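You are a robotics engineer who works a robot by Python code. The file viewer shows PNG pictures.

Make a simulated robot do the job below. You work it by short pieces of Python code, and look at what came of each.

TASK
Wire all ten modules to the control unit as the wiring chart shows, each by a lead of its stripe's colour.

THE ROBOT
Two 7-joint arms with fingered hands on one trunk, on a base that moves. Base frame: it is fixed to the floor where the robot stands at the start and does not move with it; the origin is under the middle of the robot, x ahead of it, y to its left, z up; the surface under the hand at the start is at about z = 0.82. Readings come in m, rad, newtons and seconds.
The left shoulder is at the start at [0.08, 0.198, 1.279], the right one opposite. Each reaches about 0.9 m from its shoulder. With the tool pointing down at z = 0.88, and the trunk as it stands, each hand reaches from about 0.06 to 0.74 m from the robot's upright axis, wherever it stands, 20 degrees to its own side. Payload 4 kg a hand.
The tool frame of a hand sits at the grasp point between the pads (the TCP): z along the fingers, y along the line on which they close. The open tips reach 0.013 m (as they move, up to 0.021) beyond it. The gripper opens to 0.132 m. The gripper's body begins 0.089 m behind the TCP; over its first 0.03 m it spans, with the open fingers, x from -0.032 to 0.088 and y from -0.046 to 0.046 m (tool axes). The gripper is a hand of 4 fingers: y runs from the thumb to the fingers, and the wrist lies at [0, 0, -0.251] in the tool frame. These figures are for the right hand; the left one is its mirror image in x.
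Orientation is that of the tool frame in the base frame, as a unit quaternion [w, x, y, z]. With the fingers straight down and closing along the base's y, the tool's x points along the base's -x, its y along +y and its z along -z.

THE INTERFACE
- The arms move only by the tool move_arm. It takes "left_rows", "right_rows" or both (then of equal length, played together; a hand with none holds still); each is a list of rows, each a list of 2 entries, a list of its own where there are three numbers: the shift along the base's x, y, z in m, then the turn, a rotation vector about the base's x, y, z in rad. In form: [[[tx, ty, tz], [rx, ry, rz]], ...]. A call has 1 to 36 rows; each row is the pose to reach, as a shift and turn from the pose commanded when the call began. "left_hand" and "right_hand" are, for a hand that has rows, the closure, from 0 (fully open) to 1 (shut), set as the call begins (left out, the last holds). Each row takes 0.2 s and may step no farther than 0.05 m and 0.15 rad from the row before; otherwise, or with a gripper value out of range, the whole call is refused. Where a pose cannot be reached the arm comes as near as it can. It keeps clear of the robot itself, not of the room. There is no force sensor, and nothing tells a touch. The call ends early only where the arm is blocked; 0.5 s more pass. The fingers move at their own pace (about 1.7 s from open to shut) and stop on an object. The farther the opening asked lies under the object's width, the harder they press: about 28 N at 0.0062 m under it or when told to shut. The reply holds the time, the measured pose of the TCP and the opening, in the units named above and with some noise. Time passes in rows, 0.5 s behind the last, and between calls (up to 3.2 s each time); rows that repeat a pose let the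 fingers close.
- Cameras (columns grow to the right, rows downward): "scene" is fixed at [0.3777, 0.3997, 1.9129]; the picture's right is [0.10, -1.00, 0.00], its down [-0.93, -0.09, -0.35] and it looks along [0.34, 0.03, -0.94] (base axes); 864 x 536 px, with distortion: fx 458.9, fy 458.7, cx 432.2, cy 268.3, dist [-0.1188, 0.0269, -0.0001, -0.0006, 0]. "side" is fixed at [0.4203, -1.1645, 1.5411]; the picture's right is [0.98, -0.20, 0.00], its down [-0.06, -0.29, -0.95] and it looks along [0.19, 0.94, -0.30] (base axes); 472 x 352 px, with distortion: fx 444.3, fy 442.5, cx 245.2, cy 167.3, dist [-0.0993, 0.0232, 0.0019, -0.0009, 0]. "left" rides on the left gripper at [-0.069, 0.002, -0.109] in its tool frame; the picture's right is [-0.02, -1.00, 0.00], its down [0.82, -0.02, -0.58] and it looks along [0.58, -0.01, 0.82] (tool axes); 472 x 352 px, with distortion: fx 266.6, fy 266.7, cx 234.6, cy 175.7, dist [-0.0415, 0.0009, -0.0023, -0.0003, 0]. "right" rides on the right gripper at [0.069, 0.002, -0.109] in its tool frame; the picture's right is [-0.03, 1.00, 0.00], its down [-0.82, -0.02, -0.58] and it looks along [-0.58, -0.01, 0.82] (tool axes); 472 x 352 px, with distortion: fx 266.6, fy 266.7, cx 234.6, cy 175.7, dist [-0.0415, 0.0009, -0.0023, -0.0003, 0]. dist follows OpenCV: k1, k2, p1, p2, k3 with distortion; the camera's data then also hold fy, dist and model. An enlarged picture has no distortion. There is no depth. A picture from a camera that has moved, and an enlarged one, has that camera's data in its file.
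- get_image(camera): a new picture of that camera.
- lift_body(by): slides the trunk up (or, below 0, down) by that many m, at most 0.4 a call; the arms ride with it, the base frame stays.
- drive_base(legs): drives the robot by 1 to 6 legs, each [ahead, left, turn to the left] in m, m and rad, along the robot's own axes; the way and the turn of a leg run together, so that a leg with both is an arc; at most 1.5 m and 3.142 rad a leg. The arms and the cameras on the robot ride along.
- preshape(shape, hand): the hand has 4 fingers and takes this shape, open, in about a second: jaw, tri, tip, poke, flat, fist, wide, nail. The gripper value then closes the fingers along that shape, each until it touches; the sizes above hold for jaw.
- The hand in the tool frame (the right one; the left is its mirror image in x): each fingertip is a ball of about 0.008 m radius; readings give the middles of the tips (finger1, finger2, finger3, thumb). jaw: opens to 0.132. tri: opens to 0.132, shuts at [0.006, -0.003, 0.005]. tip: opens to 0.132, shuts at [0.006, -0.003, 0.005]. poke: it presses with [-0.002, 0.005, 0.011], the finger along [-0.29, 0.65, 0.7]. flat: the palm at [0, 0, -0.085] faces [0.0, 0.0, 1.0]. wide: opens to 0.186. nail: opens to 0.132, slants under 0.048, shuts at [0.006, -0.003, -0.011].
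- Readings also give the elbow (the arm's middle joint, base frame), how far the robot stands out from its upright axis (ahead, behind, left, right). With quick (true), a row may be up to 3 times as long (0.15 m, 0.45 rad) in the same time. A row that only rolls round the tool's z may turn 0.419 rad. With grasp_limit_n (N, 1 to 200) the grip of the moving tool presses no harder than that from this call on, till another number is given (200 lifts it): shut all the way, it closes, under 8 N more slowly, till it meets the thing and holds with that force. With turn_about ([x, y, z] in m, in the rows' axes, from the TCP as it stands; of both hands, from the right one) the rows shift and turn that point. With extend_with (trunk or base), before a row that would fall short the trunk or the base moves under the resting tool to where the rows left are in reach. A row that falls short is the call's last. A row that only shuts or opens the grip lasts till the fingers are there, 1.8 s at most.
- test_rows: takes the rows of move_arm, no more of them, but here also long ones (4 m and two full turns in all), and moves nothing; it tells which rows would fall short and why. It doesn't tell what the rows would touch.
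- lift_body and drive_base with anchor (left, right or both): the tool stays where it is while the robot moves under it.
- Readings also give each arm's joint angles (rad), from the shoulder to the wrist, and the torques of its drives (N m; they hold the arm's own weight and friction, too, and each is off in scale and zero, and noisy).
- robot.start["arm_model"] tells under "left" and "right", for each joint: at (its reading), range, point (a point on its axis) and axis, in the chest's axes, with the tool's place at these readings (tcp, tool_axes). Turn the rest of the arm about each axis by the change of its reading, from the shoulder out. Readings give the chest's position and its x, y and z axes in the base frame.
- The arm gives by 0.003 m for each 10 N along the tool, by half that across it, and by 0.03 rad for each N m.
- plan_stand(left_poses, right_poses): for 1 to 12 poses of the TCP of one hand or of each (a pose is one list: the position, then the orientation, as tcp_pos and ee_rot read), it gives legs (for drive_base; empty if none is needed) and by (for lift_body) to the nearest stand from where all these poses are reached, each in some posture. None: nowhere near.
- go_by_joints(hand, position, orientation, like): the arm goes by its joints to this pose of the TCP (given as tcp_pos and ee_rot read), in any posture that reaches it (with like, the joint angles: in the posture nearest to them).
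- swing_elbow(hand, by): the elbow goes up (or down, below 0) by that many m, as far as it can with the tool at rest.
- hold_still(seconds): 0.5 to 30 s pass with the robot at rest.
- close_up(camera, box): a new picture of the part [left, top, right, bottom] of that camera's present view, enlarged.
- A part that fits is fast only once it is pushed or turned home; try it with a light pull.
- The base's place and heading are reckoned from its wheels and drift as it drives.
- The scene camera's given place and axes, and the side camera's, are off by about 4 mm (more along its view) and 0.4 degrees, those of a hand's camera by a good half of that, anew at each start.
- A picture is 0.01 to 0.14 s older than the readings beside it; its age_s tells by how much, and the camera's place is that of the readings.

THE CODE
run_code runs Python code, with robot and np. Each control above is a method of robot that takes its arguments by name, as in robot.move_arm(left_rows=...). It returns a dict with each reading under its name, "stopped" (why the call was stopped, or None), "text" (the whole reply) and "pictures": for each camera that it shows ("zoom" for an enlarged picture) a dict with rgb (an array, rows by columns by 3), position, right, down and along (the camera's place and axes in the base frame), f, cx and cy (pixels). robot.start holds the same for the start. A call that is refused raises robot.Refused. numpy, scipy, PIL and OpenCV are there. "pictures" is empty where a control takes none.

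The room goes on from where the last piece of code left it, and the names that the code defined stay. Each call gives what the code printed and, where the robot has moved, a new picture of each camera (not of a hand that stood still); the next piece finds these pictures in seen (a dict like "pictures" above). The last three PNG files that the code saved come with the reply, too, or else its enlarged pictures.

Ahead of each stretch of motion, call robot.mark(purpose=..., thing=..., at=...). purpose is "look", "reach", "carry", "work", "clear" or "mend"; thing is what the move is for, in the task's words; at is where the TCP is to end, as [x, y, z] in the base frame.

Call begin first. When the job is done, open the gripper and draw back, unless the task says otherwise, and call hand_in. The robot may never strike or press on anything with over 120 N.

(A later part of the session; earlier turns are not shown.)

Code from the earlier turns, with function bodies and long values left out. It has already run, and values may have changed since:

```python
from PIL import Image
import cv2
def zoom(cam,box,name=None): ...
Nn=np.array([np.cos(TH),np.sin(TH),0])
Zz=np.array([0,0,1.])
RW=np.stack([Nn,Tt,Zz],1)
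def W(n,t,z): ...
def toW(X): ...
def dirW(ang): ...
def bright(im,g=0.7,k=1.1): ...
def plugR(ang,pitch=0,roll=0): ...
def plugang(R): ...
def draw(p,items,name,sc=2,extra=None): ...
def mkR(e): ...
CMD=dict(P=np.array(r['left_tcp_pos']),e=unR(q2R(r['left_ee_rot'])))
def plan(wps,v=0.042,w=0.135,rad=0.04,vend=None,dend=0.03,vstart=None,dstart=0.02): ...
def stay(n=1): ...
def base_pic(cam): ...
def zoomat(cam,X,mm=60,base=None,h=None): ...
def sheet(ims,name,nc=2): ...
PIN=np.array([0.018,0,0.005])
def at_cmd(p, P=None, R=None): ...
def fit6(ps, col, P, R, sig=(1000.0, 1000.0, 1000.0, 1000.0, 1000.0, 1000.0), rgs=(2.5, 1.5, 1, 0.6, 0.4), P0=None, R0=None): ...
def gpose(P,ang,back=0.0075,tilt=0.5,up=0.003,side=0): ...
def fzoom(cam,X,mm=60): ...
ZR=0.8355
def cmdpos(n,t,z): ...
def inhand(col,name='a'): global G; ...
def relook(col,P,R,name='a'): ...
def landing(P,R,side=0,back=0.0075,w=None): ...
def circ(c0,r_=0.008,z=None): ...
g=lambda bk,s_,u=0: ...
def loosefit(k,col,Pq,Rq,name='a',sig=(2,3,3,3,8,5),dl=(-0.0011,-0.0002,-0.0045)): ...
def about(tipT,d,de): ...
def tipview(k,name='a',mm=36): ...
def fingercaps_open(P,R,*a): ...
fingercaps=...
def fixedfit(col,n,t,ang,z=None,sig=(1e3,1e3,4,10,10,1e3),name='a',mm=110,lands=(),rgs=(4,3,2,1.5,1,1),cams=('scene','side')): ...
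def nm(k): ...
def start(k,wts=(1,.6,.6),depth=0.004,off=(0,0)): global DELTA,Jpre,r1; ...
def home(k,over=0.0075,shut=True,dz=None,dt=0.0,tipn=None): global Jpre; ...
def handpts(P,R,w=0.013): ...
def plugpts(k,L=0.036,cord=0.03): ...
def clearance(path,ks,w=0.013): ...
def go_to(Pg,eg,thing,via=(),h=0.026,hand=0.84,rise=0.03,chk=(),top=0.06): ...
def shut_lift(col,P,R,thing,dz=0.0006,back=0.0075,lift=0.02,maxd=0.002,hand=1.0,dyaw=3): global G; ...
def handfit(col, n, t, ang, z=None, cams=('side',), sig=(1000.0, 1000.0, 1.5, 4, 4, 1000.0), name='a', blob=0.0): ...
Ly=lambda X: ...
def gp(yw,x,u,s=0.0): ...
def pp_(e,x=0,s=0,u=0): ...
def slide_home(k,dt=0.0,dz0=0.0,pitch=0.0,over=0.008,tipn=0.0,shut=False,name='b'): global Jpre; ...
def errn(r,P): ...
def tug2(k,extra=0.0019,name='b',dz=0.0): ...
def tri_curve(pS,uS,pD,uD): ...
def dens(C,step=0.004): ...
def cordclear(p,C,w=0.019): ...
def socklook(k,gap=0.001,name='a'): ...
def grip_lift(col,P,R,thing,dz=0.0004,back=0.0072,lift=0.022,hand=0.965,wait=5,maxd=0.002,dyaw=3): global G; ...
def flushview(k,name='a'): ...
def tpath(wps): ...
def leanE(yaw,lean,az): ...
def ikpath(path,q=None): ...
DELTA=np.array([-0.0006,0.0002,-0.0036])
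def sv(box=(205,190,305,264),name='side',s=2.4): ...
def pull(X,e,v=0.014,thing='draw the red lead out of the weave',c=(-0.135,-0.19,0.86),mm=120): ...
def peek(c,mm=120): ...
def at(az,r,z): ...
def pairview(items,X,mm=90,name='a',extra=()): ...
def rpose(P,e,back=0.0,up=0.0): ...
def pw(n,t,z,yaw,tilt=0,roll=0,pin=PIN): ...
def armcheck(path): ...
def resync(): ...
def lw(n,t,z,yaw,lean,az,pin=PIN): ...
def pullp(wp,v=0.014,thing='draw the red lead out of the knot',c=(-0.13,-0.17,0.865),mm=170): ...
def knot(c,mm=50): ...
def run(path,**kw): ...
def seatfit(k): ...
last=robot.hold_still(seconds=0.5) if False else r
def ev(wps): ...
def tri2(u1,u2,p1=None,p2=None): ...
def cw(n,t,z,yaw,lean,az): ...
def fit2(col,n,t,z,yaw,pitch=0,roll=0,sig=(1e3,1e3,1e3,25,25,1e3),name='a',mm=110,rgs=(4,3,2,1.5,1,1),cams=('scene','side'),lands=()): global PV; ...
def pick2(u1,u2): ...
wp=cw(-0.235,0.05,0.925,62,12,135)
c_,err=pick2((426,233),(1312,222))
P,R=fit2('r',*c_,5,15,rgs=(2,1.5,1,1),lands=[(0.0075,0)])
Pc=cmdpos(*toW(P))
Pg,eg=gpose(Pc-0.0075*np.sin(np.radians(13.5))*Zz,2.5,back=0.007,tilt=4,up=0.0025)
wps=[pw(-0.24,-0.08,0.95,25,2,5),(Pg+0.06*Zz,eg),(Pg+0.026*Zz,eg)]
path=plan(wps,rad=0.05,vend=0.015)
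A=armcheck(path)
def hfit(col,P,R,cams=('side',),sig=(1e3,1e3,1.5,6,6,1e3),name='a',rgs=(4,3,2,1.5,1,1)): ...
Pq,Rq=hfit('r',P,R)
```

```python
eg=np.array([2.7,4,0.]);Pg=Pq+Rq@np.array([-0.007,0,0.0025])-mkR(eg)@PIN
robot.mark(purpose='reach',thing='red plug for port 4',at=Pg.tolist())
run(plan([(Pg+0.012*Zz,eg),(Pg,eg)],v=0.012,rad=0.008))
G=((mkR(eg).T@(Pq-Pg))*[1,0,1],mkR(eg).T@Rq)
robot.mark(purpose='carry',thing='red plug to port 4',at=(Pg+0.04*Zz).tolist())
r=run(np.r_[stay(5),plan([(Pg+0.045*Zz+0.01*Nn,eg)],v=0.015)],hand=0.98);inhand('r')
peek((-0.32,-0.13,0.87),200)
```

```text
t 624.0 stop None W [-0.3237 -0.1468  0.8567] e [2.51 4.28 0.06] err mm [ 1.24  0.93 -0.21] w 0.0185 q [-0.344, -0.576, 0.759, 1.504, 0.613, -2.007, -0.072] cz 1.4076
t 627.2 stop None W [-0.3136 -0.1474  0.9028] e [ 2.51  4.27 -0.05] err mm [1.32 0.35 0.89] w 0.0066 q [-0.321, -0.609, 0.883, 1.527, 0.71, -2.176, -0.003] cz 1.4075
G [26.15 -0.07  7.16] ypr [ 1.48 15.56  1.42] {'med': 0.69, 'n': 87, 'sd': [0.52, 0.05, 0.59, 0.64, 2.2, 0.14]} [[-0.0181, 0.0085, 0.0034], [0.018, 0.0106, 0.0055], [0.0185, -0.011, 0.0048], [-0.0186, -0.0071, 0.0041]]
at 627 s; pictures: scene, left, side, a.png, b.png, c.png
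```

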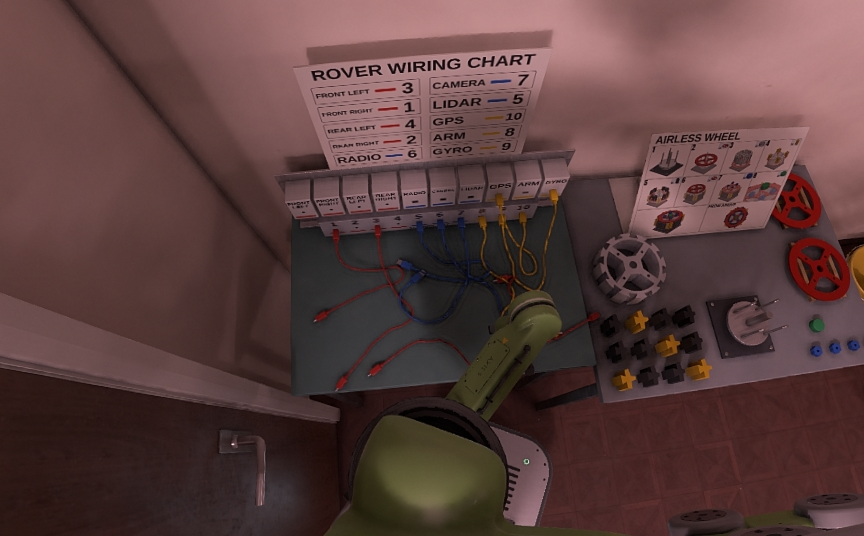

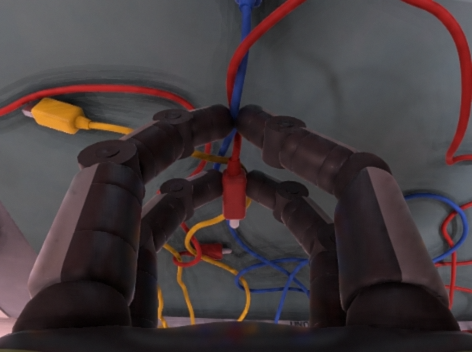

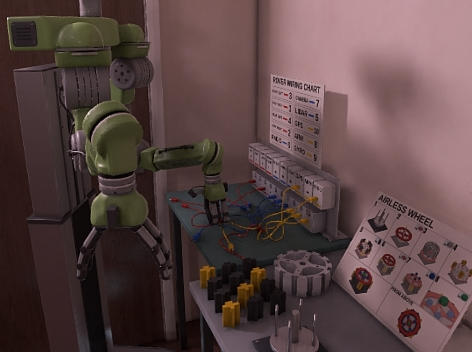

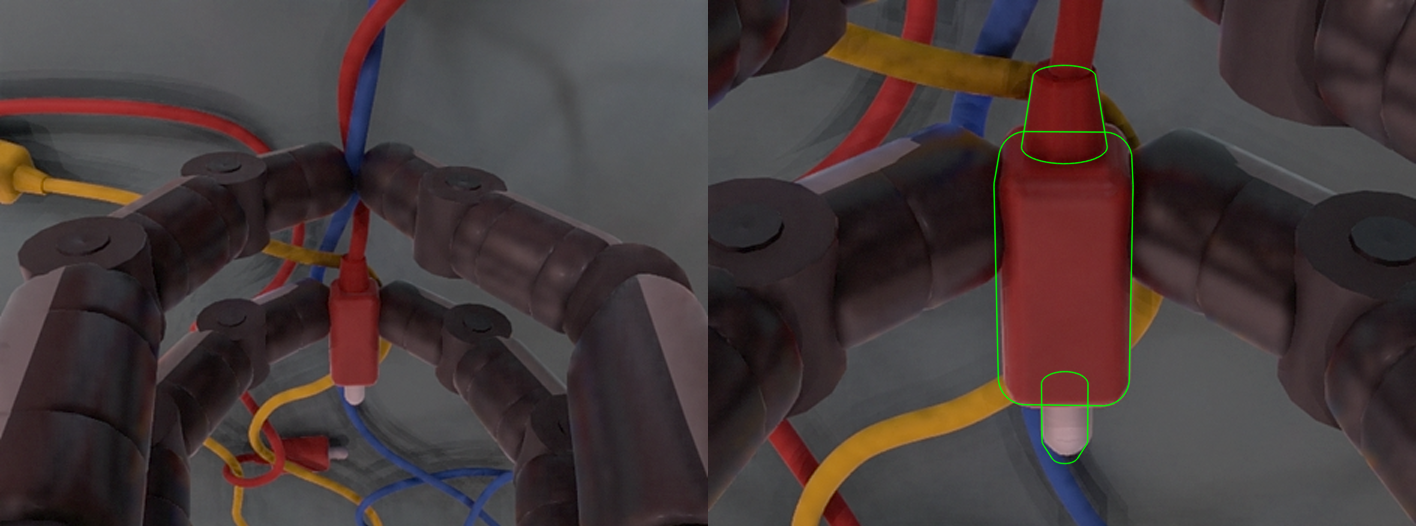

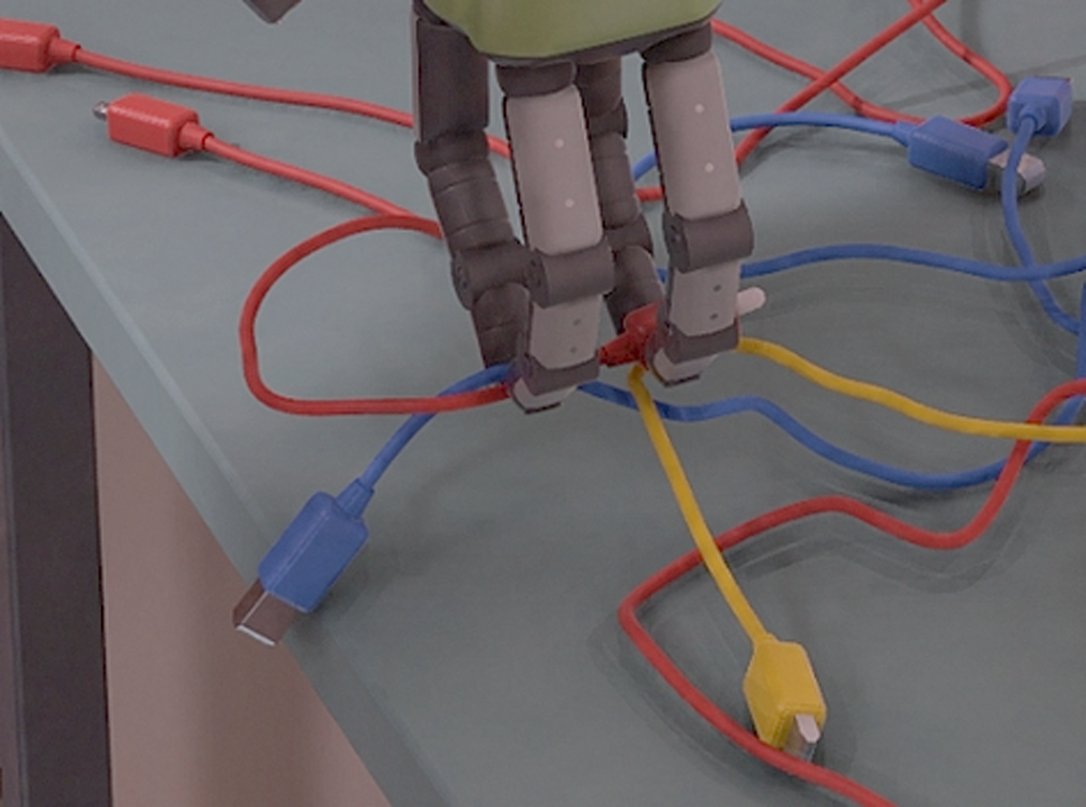

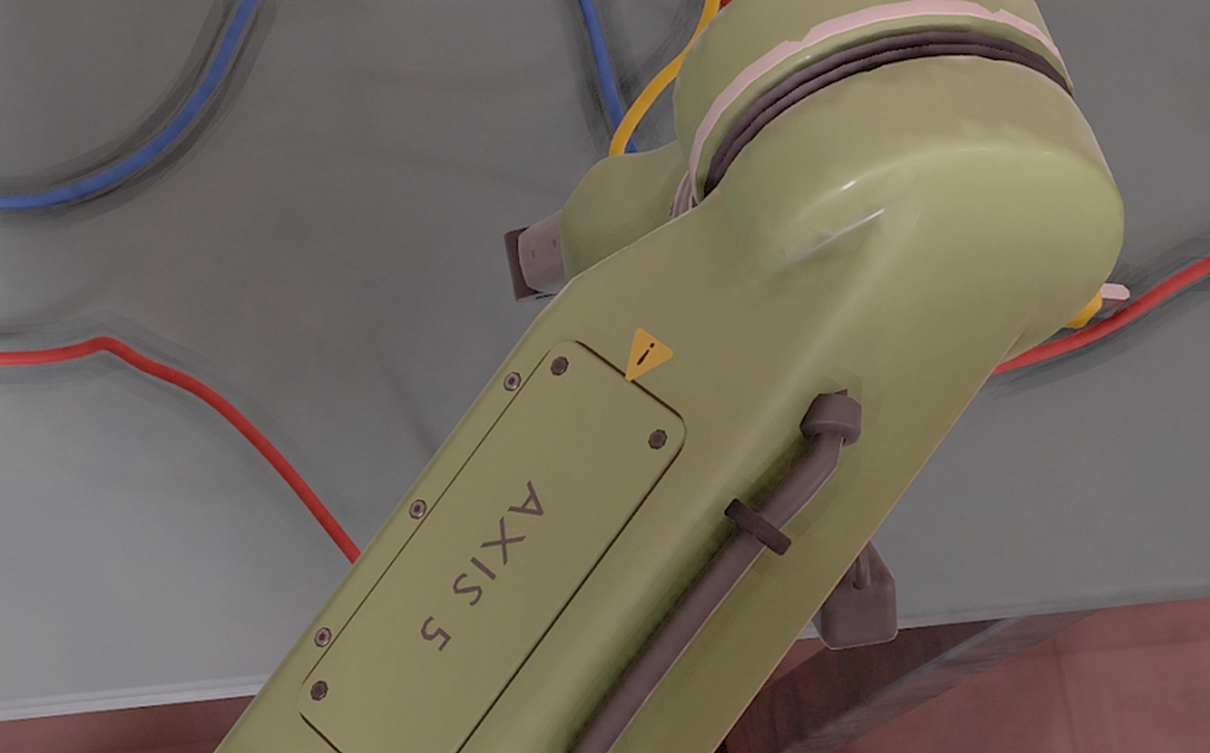

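```python
path=np.r_[stay(2),plan([pw(-0.255,-0.105,0.915,5,2)],v=0.02)];print(armcheck(path)[-1])
robot.mark(purpose='carry',thing='red plug to port 4',at=path[-1,:3].tolist())
r=run(path,hand=0.948);inhand('r')
peek((-0.28,-0.12,0.87),200)
```

```text
[-0.0135  0.2049 -0.1407]
t 629.3 stop None W [-0.2718 -0.1069  0.9222] e [ 5.28  1.96 -0.05] err mm [ 1.43  0.41 -0.26] w 0.0092 q [-0.106, -0.585, 0.953, 1.484, 0.819, -2.297, -0.089] cz 1.4076
G [28.96 -0.02  8.73] ypr [ 0.91 15.75  1.86] {'med': 0.58, 'n': 87, 'sd': [0.4, 0.07, 0.5, 1.27, 2.2, 0.29]} [[-0.0185, 0.0117, 0.0041], [0.0178, 0.0132, 0.0049], [0.0172, -0.0118, 0.0047], [-0.0179, -0.0123, 0.0048]]
at 631 s; pictures: scene, left, side, a.png, b.png, c.png
```

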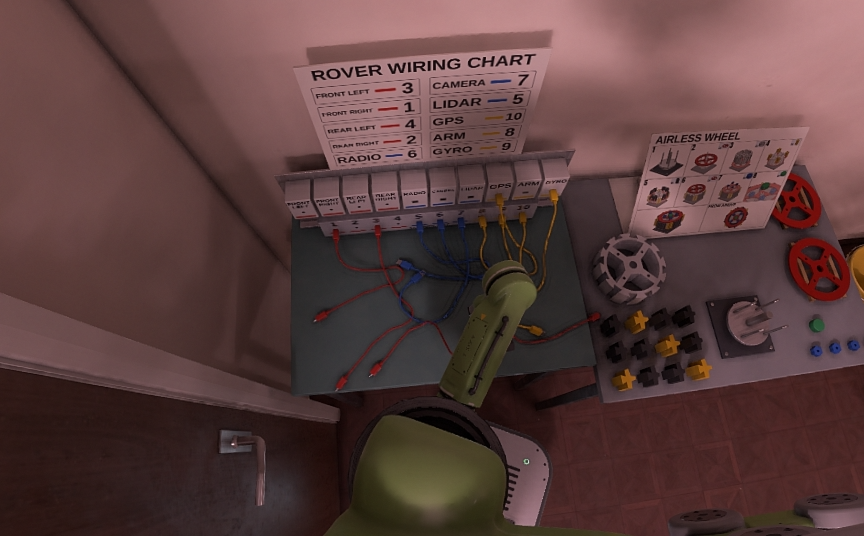

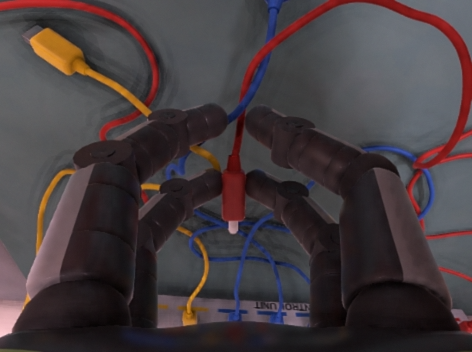

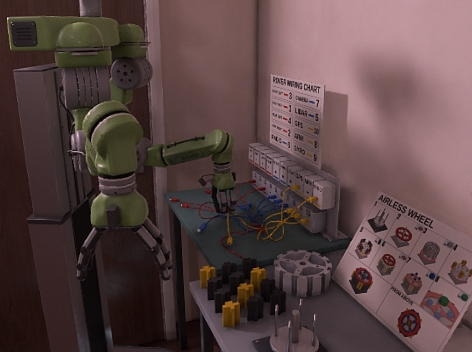

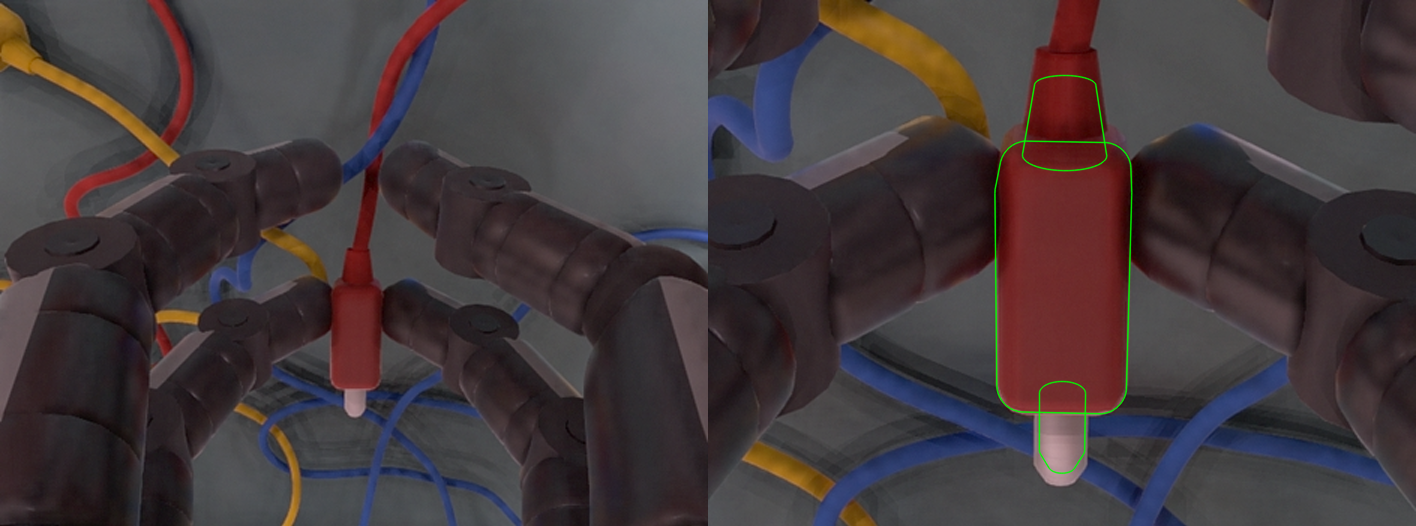

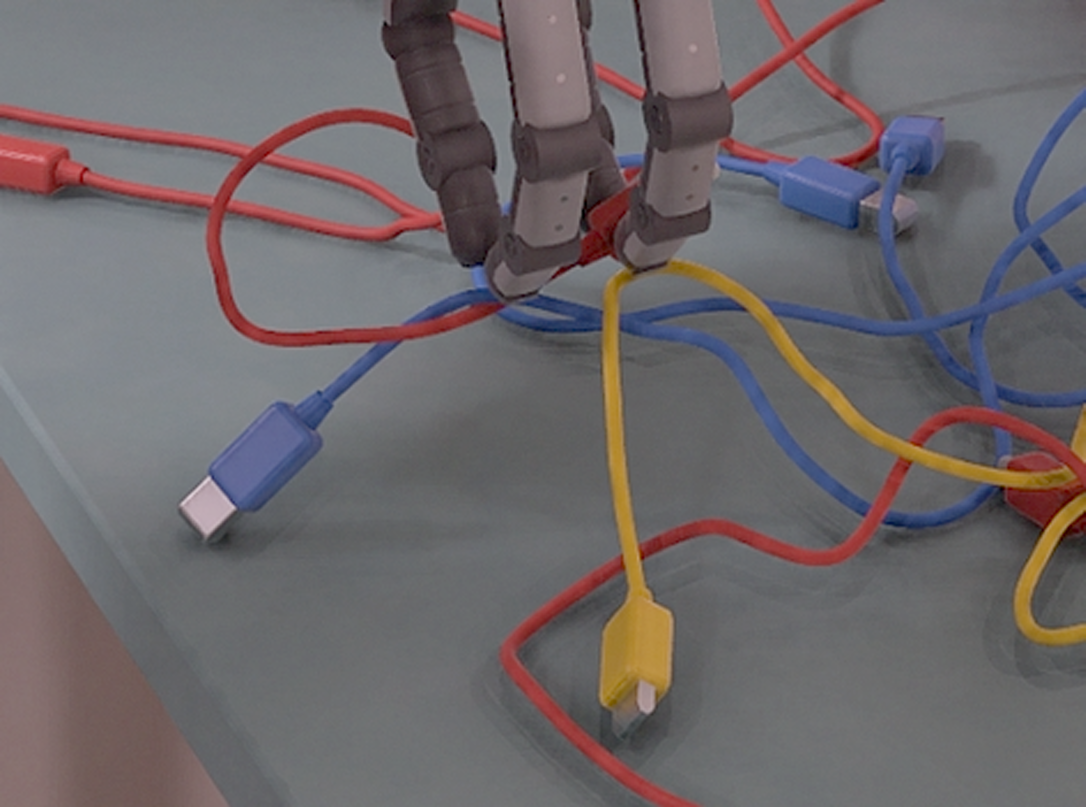

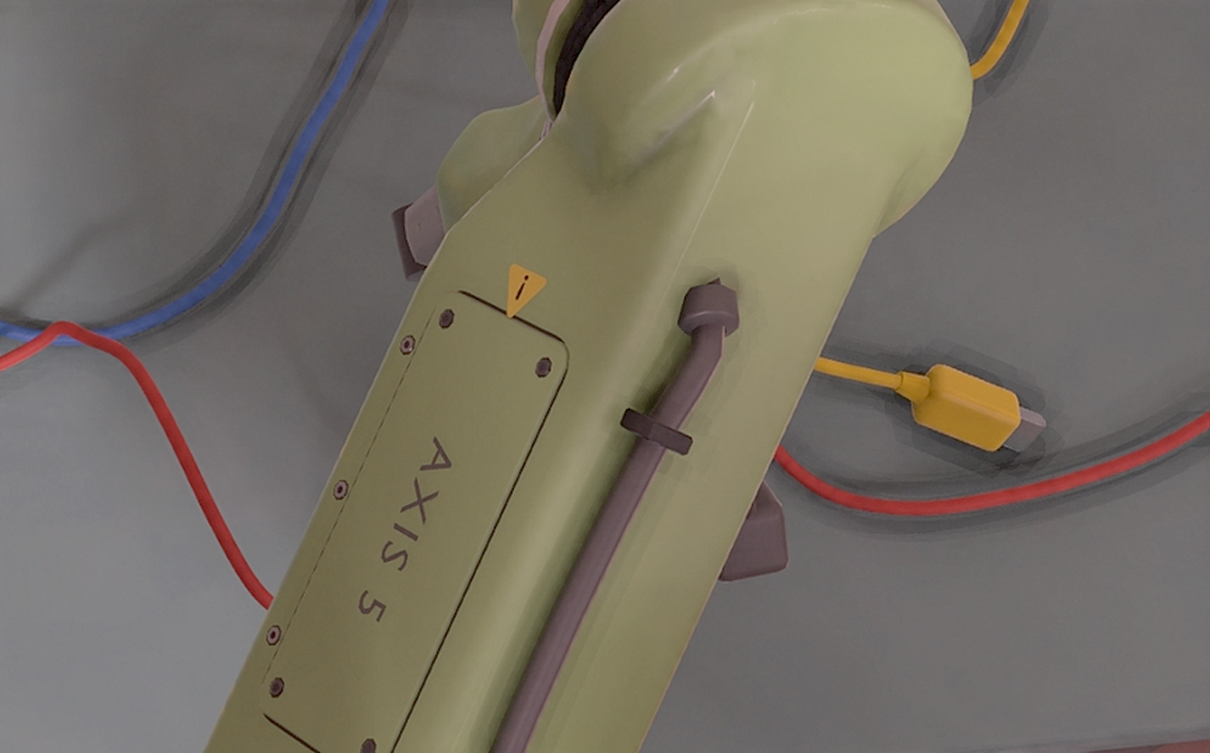

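```python
wps=[pw(-0.245,-0.082,0.88,5,0.5,3),pw(-0.243,-0.078,0.8438,5,0.0,0)]
path=plan(wps,v=0.022,vend=0.008);print(armcheck(path)[:,0].round(3))
robot.mark(purpose='mend',thing='level the red plug on the table',at=path[-1,:3].tolist())
r=run(path)
G=(np.array([0.0255,0,0.0075]),mkR(CMD['e']).T@plugR(CMD['e'][0],4));inhand('r')
peek((-0.27,-0.09,0.86),200)
```

```text
[-0.013 -0.011 -0.007 -0.004 -0.002 -0.001  0.     0.001  0.001]
t 633.5 stop None W [-0.2583 -0.0799  0.8537] e [ 5.04  0.16 -0.49] err mm [2.71 0.39 1.8 ] w 0.0082 q [0.01, -0.466, 0.724, 1.438, 0.716, -2.082, -0.335] cz 1.4066
G [25.12 -0.24  5.41] ypr [ 0.85 14.58 -1.16] {'med': 1.34, 'n': 87, 'sd': [0.43, 0.08, 0.54, 1.28, 2.57, 0.36]} [[-0.0176, 0.0106, 0.0047], [0.0177, 0.0124, 0.0047], [0.0172, -0.0118, 0.0047], [-0.0179, -0.0123, 0.0048]]
at 634 s; pictures: scene, left, side, a.png, b.png, c.png
```

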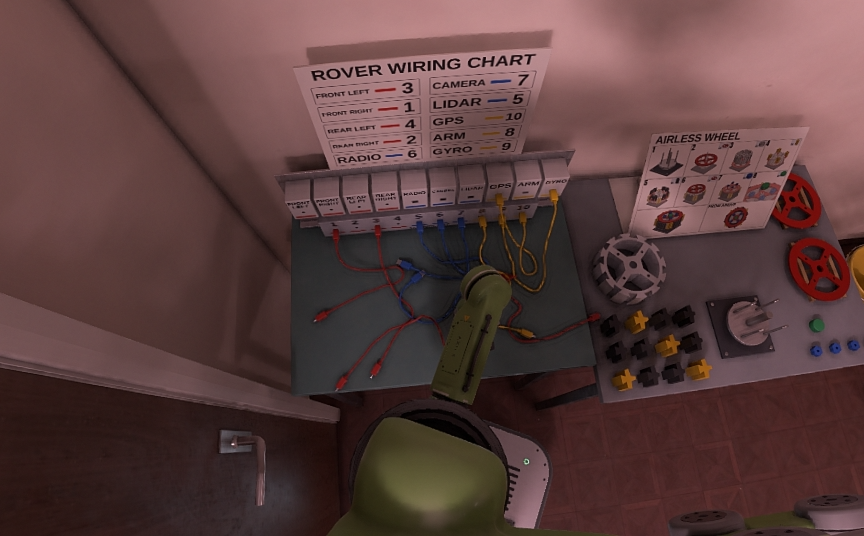

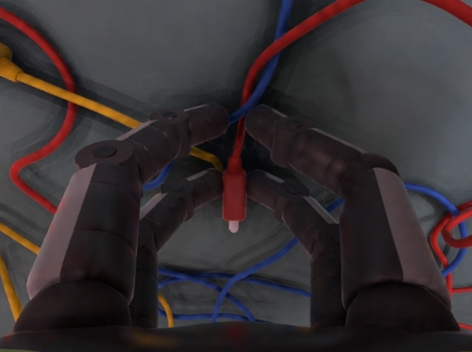

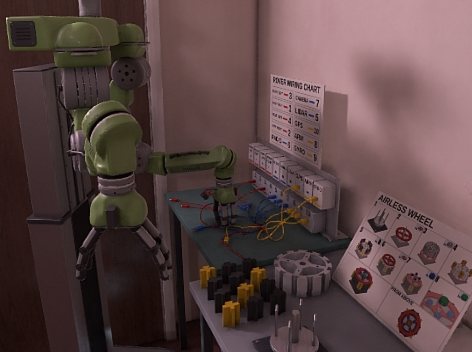

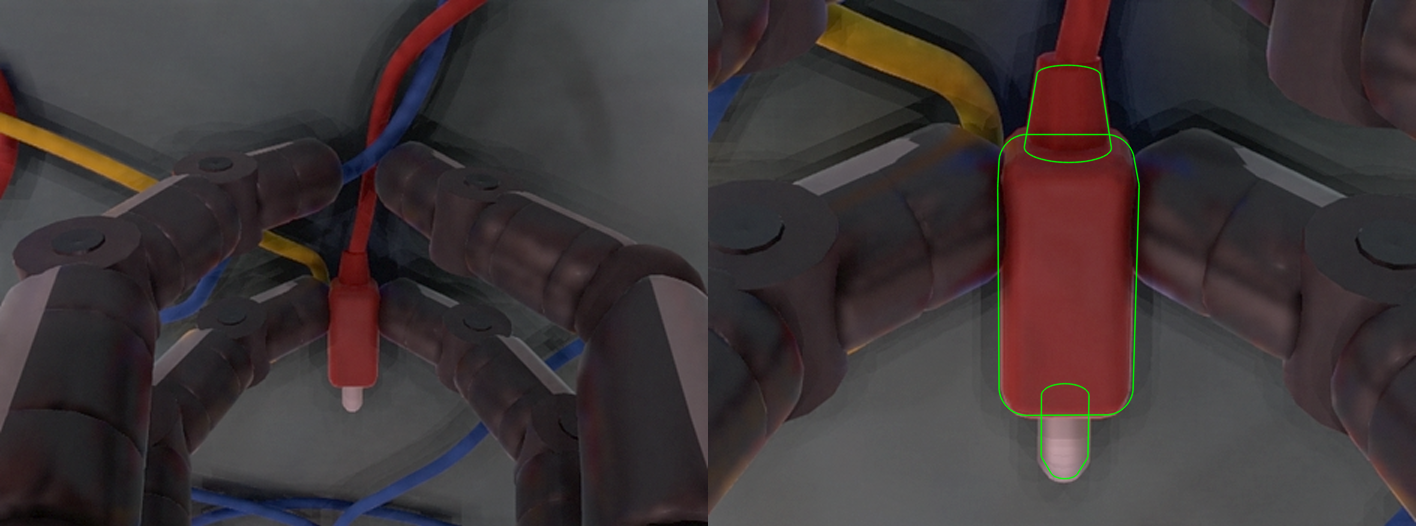

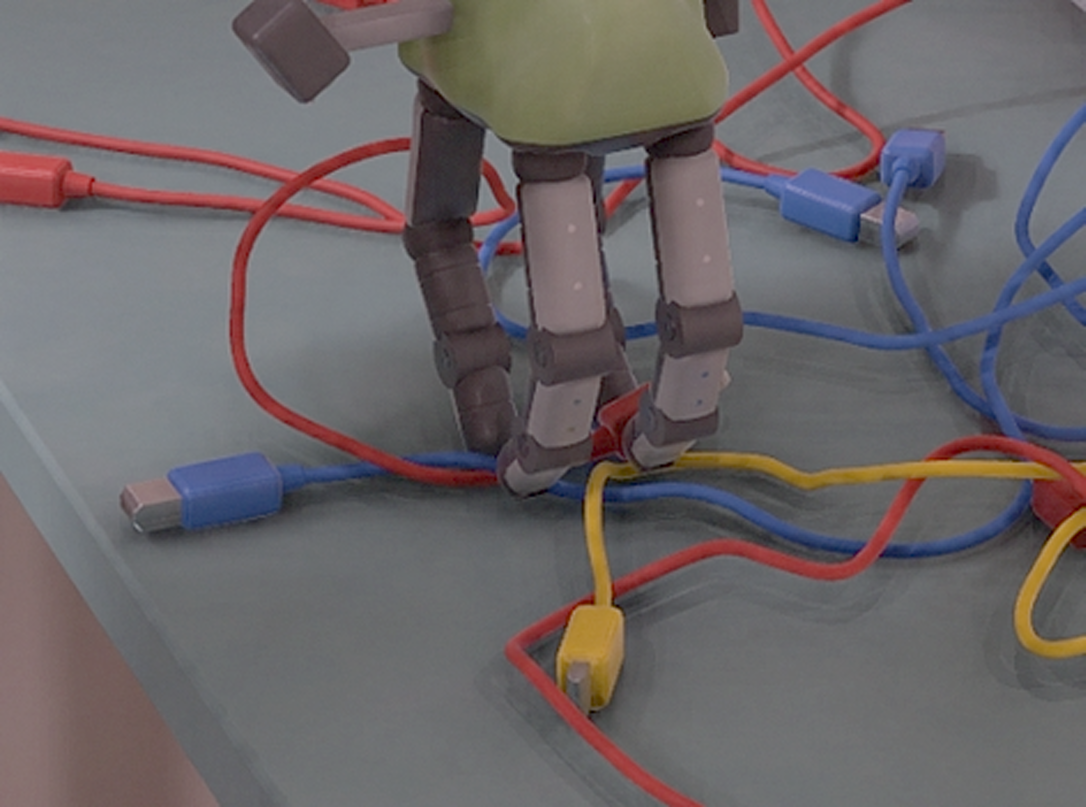

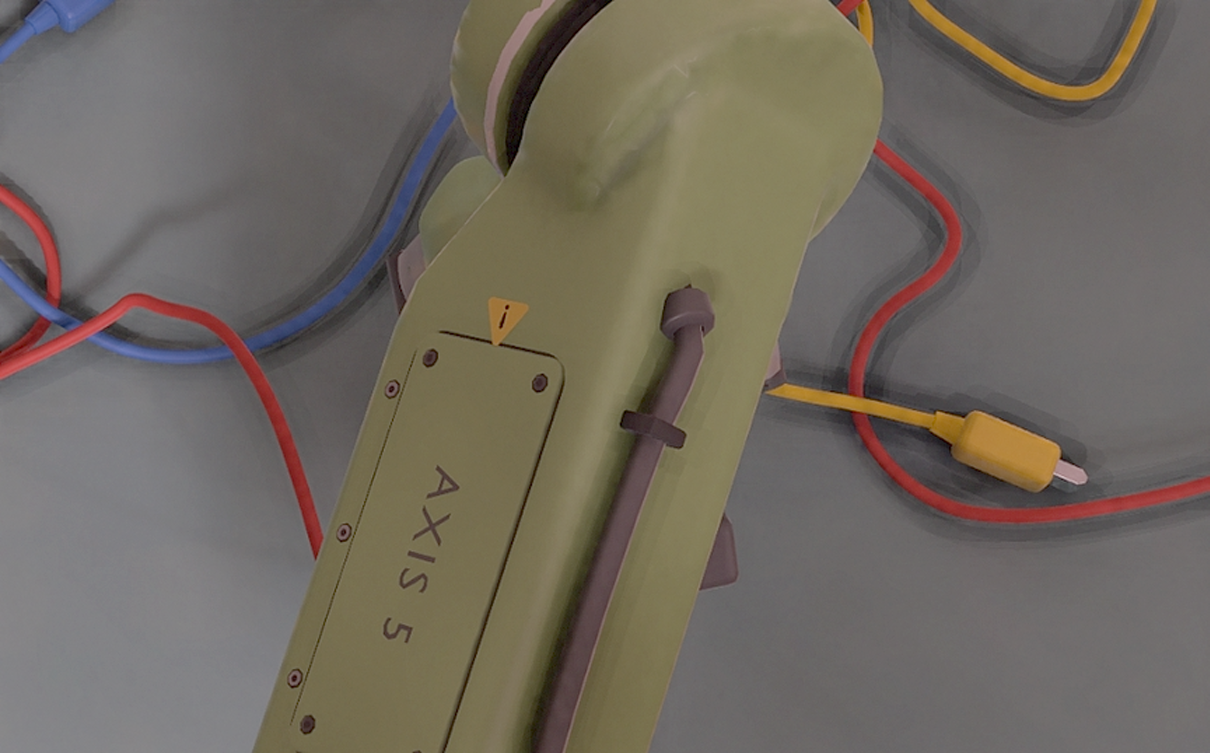

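```python
e0=CMD['e'].copy();P0=CMD['P'].copy()
robot.mark(purpose='mend',thing='grip the red plug anew',at=(P0+0.028*Zz).tolist())
run(np.r_[stay(3),plan([(P0+0.028*Zz,e0)],v=0.012)],hand=0.86)
Pg,eg=P0,e0
Pq,Rq=hfit('r',W(-0.233,-0.077,0.843),plugR(6,5),sig=(1e3,1e3,3,10,10,1e3),rgs=(6,4,3,2,1.5,1,1))
peek((-0.27,-0.09,0.86),200)
```

```text
t 636.0 stop None W [-0.2603 -0.0794  0.8795] e [ 5.15 -0.16 -0.32] err mm [ 0.77  0.88 -0.4 ] w 0.019 q [0.009, -0.503, 0.799, 1.461, 0.777, -2.192, -0.269] cz 1.4083
[-0.237  -0.0767  0.8448] [ 8.6  3.  -5.2] {'med': 0.59, 'n': 192, 'sd': [0.14, 0.03, 0.17, 0.41, 0.86, 0.15]}
pinch in plug [-6.15 -0.31 -0.66]
at 636 s; pictures: scene, left, side, a.png, b.png, c.png
```

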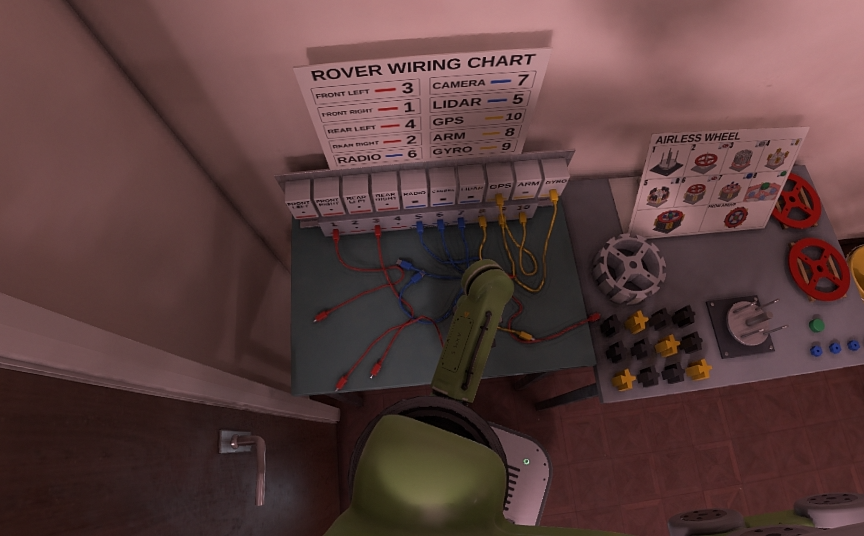

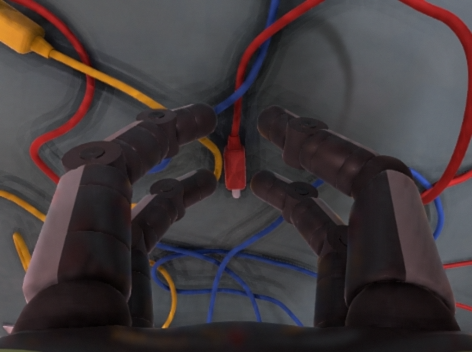

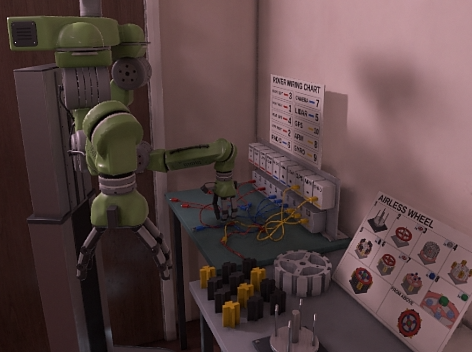

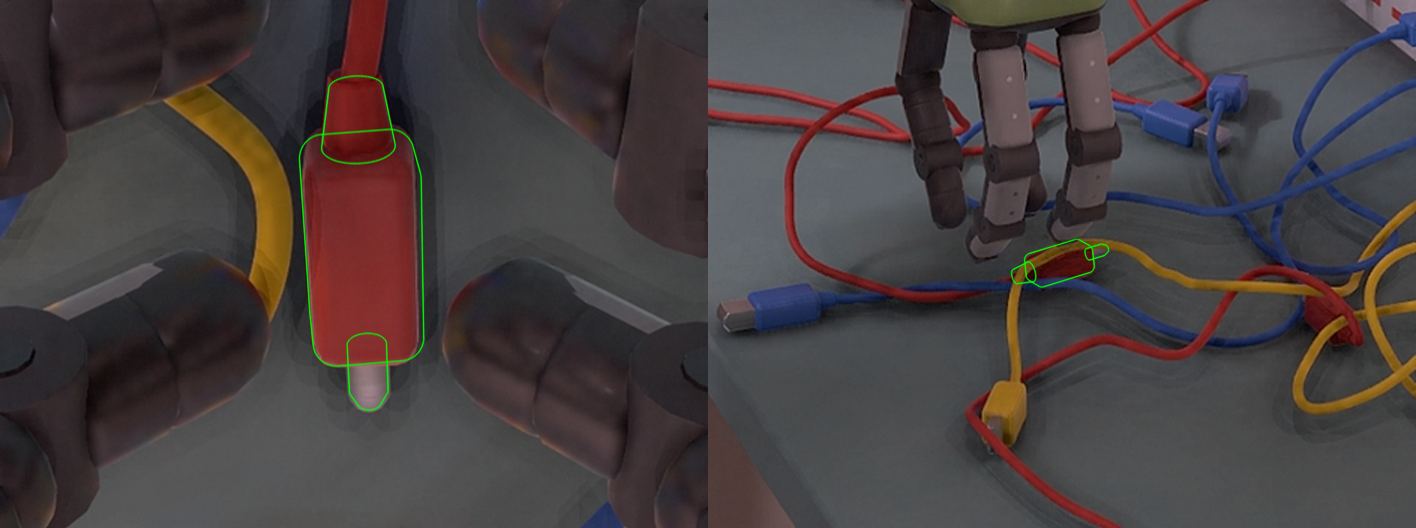

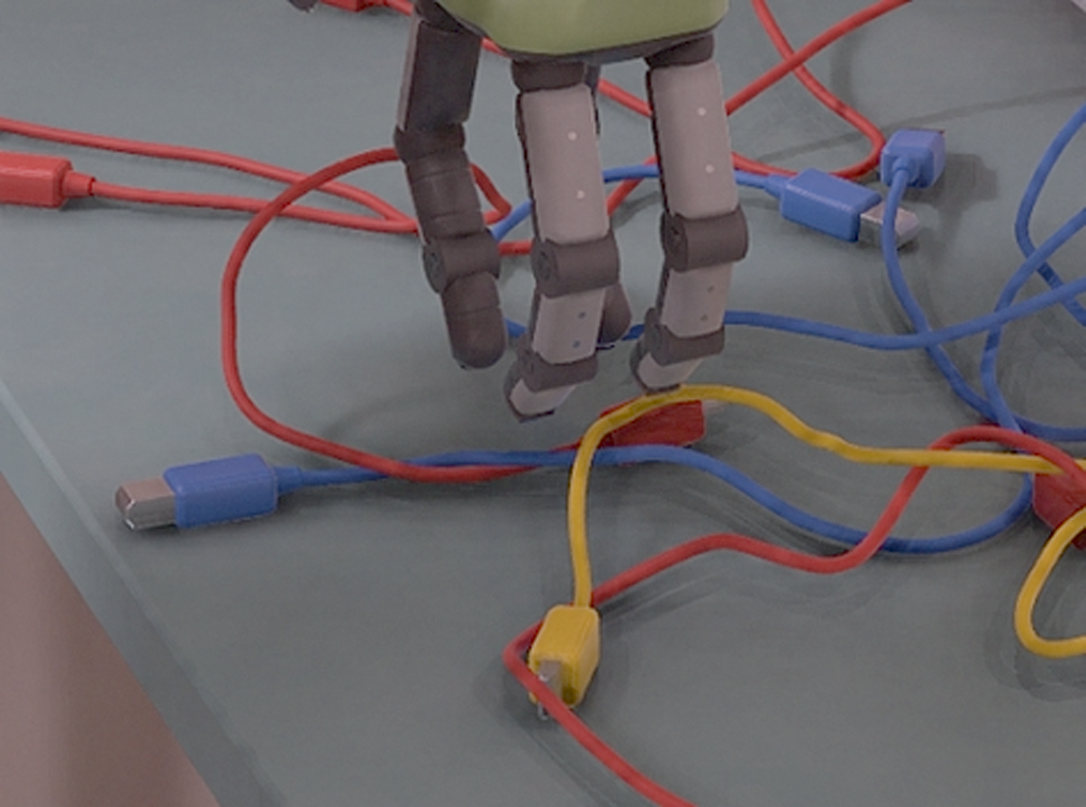

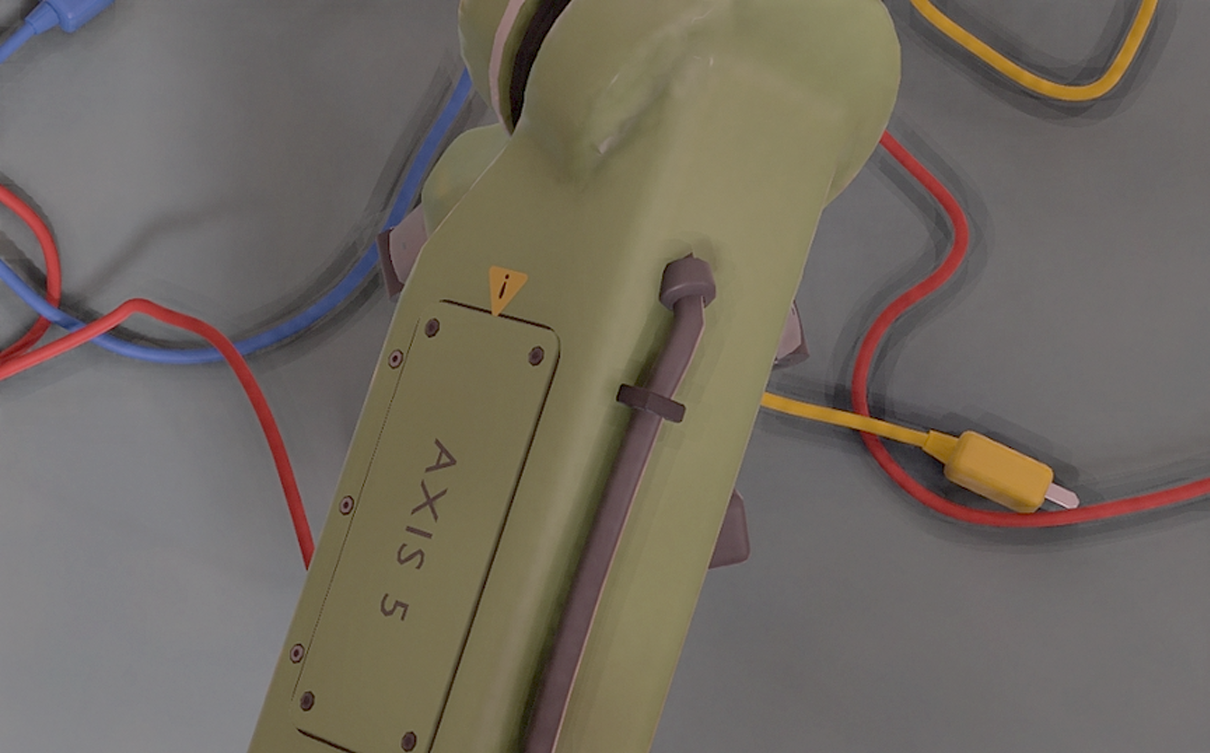

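```python
Pq,Rq=hfit('r',W(-0.2345,-0.0767,ZR+0.0064),plugR(8,0),cams=(),sig=(1e3,1e3,0.7,2,2,1e3),rgs=(3,2,1.5,1,1))
yw=plugang(Rq)[0];eg=np.array([yw,0.5,0.]);Pg=Pq+np.array([0,0,0.0028])-0.0072*dirW(yw)-mkR(eg)@PIN;print(toW(Pg),eg)
L=dirW(yw+90)
path=plan([(Pg+0.028*Zz+0.016*L,eg),(Pg+0.0105*Zz+0.014*L,eg),(Pg+0.009*Zz-0.001*L,eg),(Pg,eg)],v=0.008,rad=0.004);print(len(path))
robot.mark(purpose='reach',thing='red plug for port 4',at=Pg.tolist())
r=run(path,hand=0.87)
b=zoom('left',[150,60,320,220]);Image.fromarray(cv2.resize(bright(b['rgb'],.55),None,fx=2,fy=2,interpolation=cv2.INTER_CUBIC)).save('a.png')
peek((-0.25,-0.09,0.86),120)
```

```text
[-0.2351 -0.0766  0.8418] [ 8.6  7.  -3.6] {'med': 0.8, 'n': 136, 'sd': [0.35, 0.05, 0.49, 0.67, 1.6, 0.18]}
pinch in plug [-7.76 -0.4   2.95]
[-0.2601 -0.0811  0.8525] [8.6078 0.5    0.    ]
9
t 638.3 stop None W [-0.2603 -0.0804  0.8567] e [ 8.41  0.62 -0.46] err mm [-0.15  0.65  4.16] w 0.0184 q [0.003, -0.478, 0.738, 1.436, 0.702, -2.073, -0.274] cz 1.4069
at 638 s; pictures: scene, left, side, a.png, b.png, c.png
```

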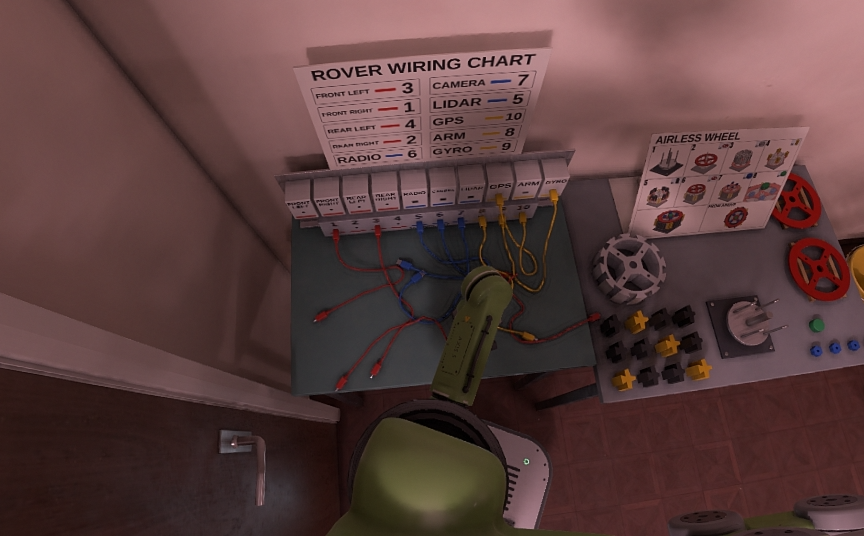

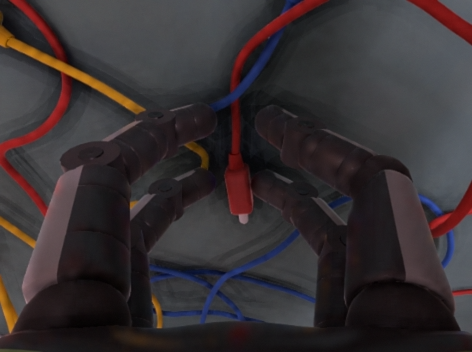

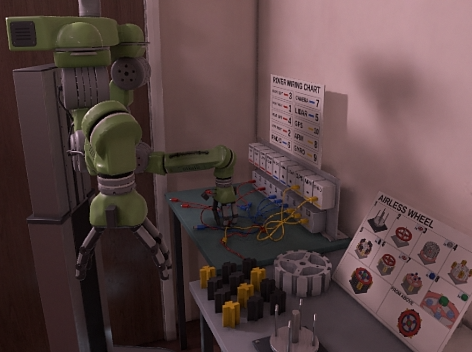

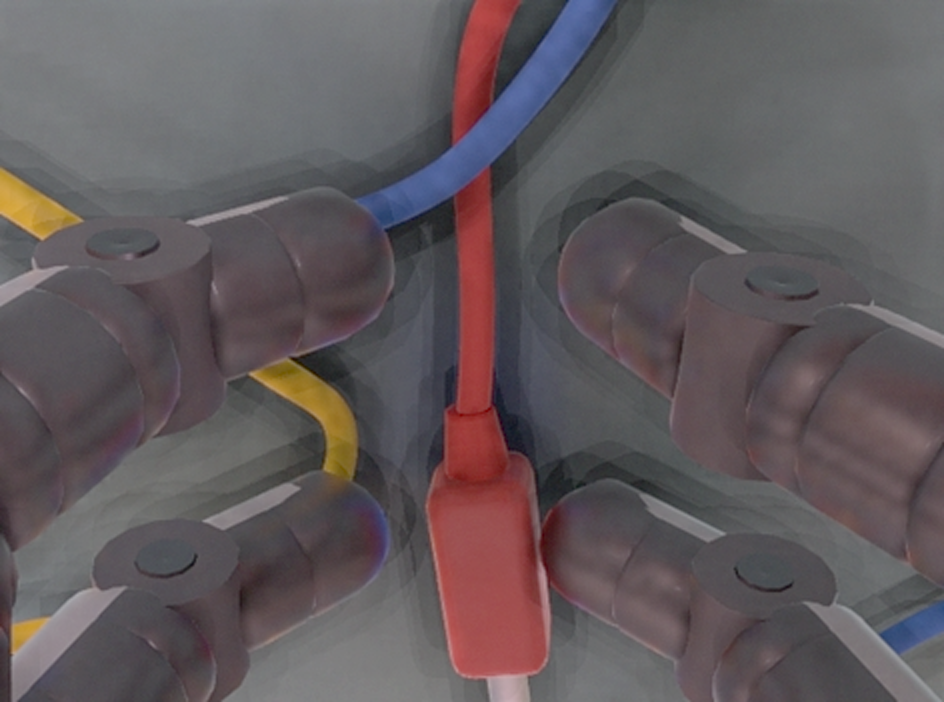

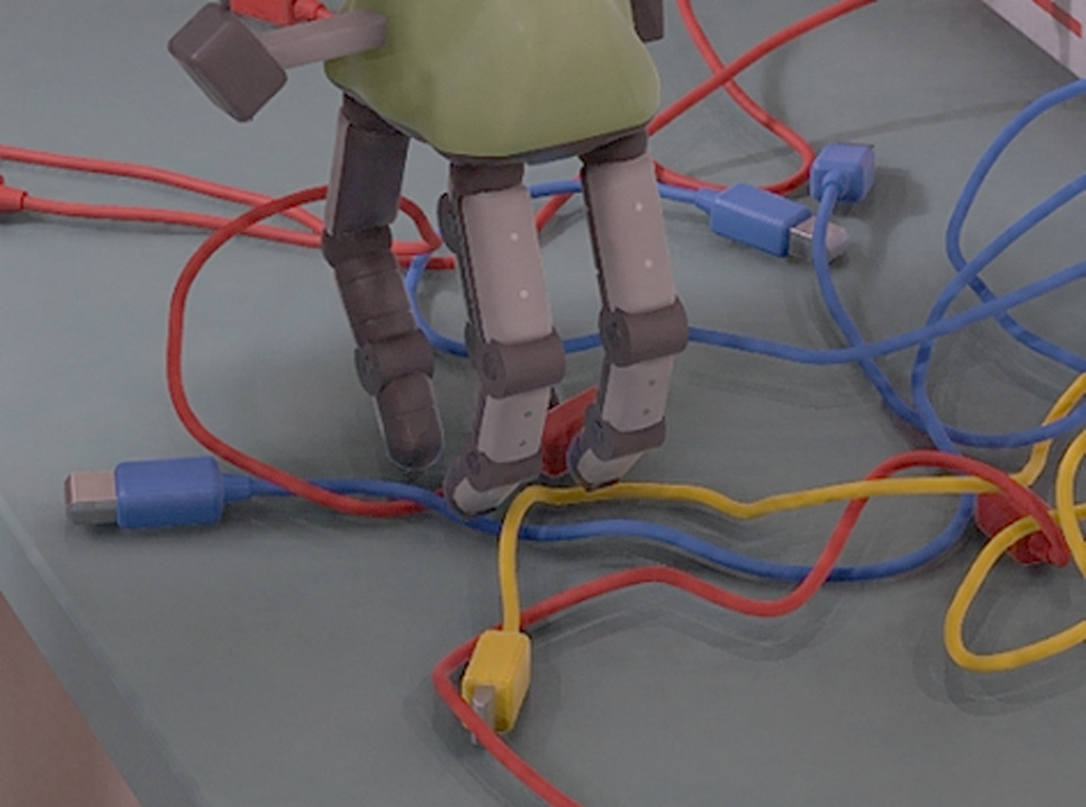

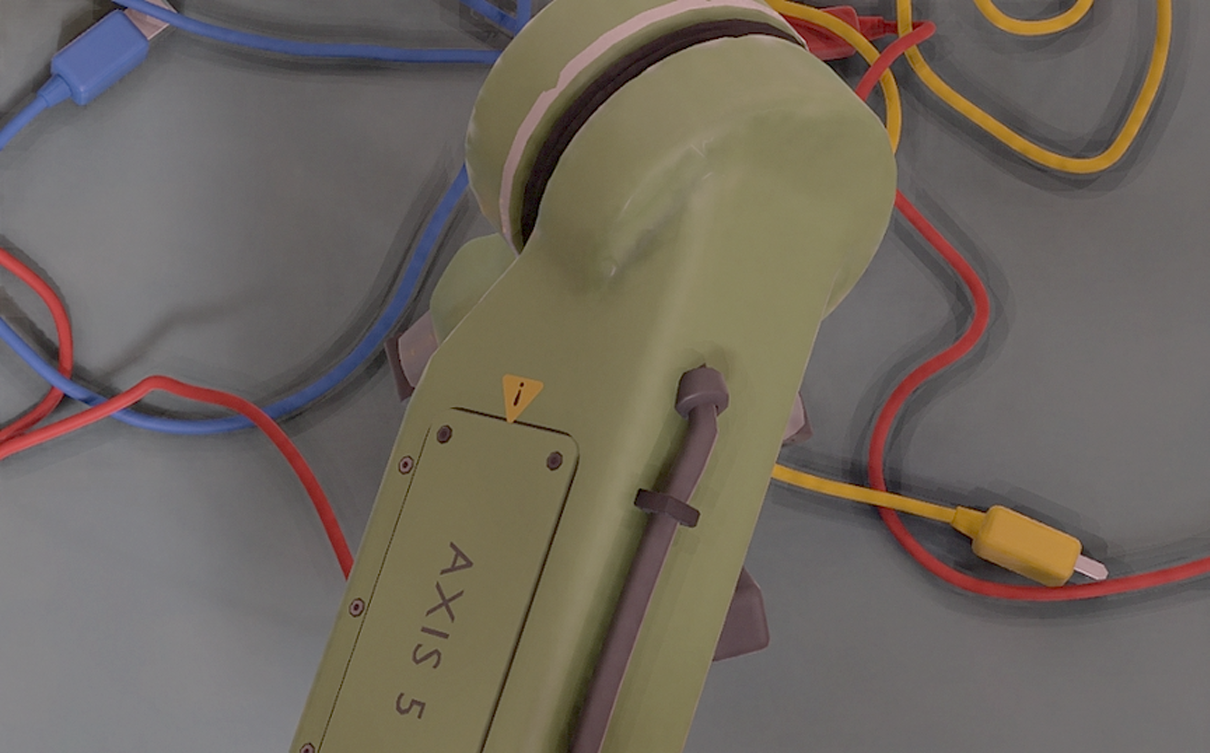

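```python
pin0=Pg+mkR(eg)@PIN;L=dirW(100);F_=dirW(12)
e1=np.array([12,-3,0.])
rows=[np.r_[pin0+0.004*L+0.001*F_-mkR((eg+e1)/2)@PIN,(eg+e1)/2],np.r_[pin0+0.0075*L+0.002*F_-mkR(e1)@PIN,e1]]
robot.mark(purpose='reach',thing='red plug for port 4',at=rows[-1][:3].tolist())
r=run(np.array(rows+[rows[-1]]*4),hand=0.958);print(r['left_fingertips'])
Pg,eg=CMD['P'].copy(),CMD['e'].copy()
G=(np.array([0.025,0,0.0085]),mkR(eg).T@plugR(eg[0],2));inhand('r')
peek((-0.25,-0.09,0.86),120)
```

```text
t 640.1 stop None W [-0.2566 -0.0745  0.8565] e [11.66 -2.65 -0.4 ] err mm [ 2.3  -0.27  2.87] w 0.0082 q [0.052, -0.454, 0.761, 1.379, 0.771, -2.131, -0.225] cz 1.4066
[[-0.0181, 0.0043, 0.0022], [0.0184, 0.0139, 0.0045], [0.0182, -0.0094, 0.0043], [-0.0187, -0.0057, 0.0027]]
G [22.03  2.9   6.41] ypr [-2.18 10.85  4.03] {'med': 0.76, 'n': 88, 'sd': [0.32, 0.08, 0.47, 0.84, 2.28, 0.25]} [[-0.0181, 0.0043, 0.0022], [0.0184, 0.0139, 0.0045], [0.0182, -0.0094, 0.0043], [-0.0187, -0.0057, 0.0027]]
at 640 s; pictures: scene, left, side, a.png, b.png, c.png
```

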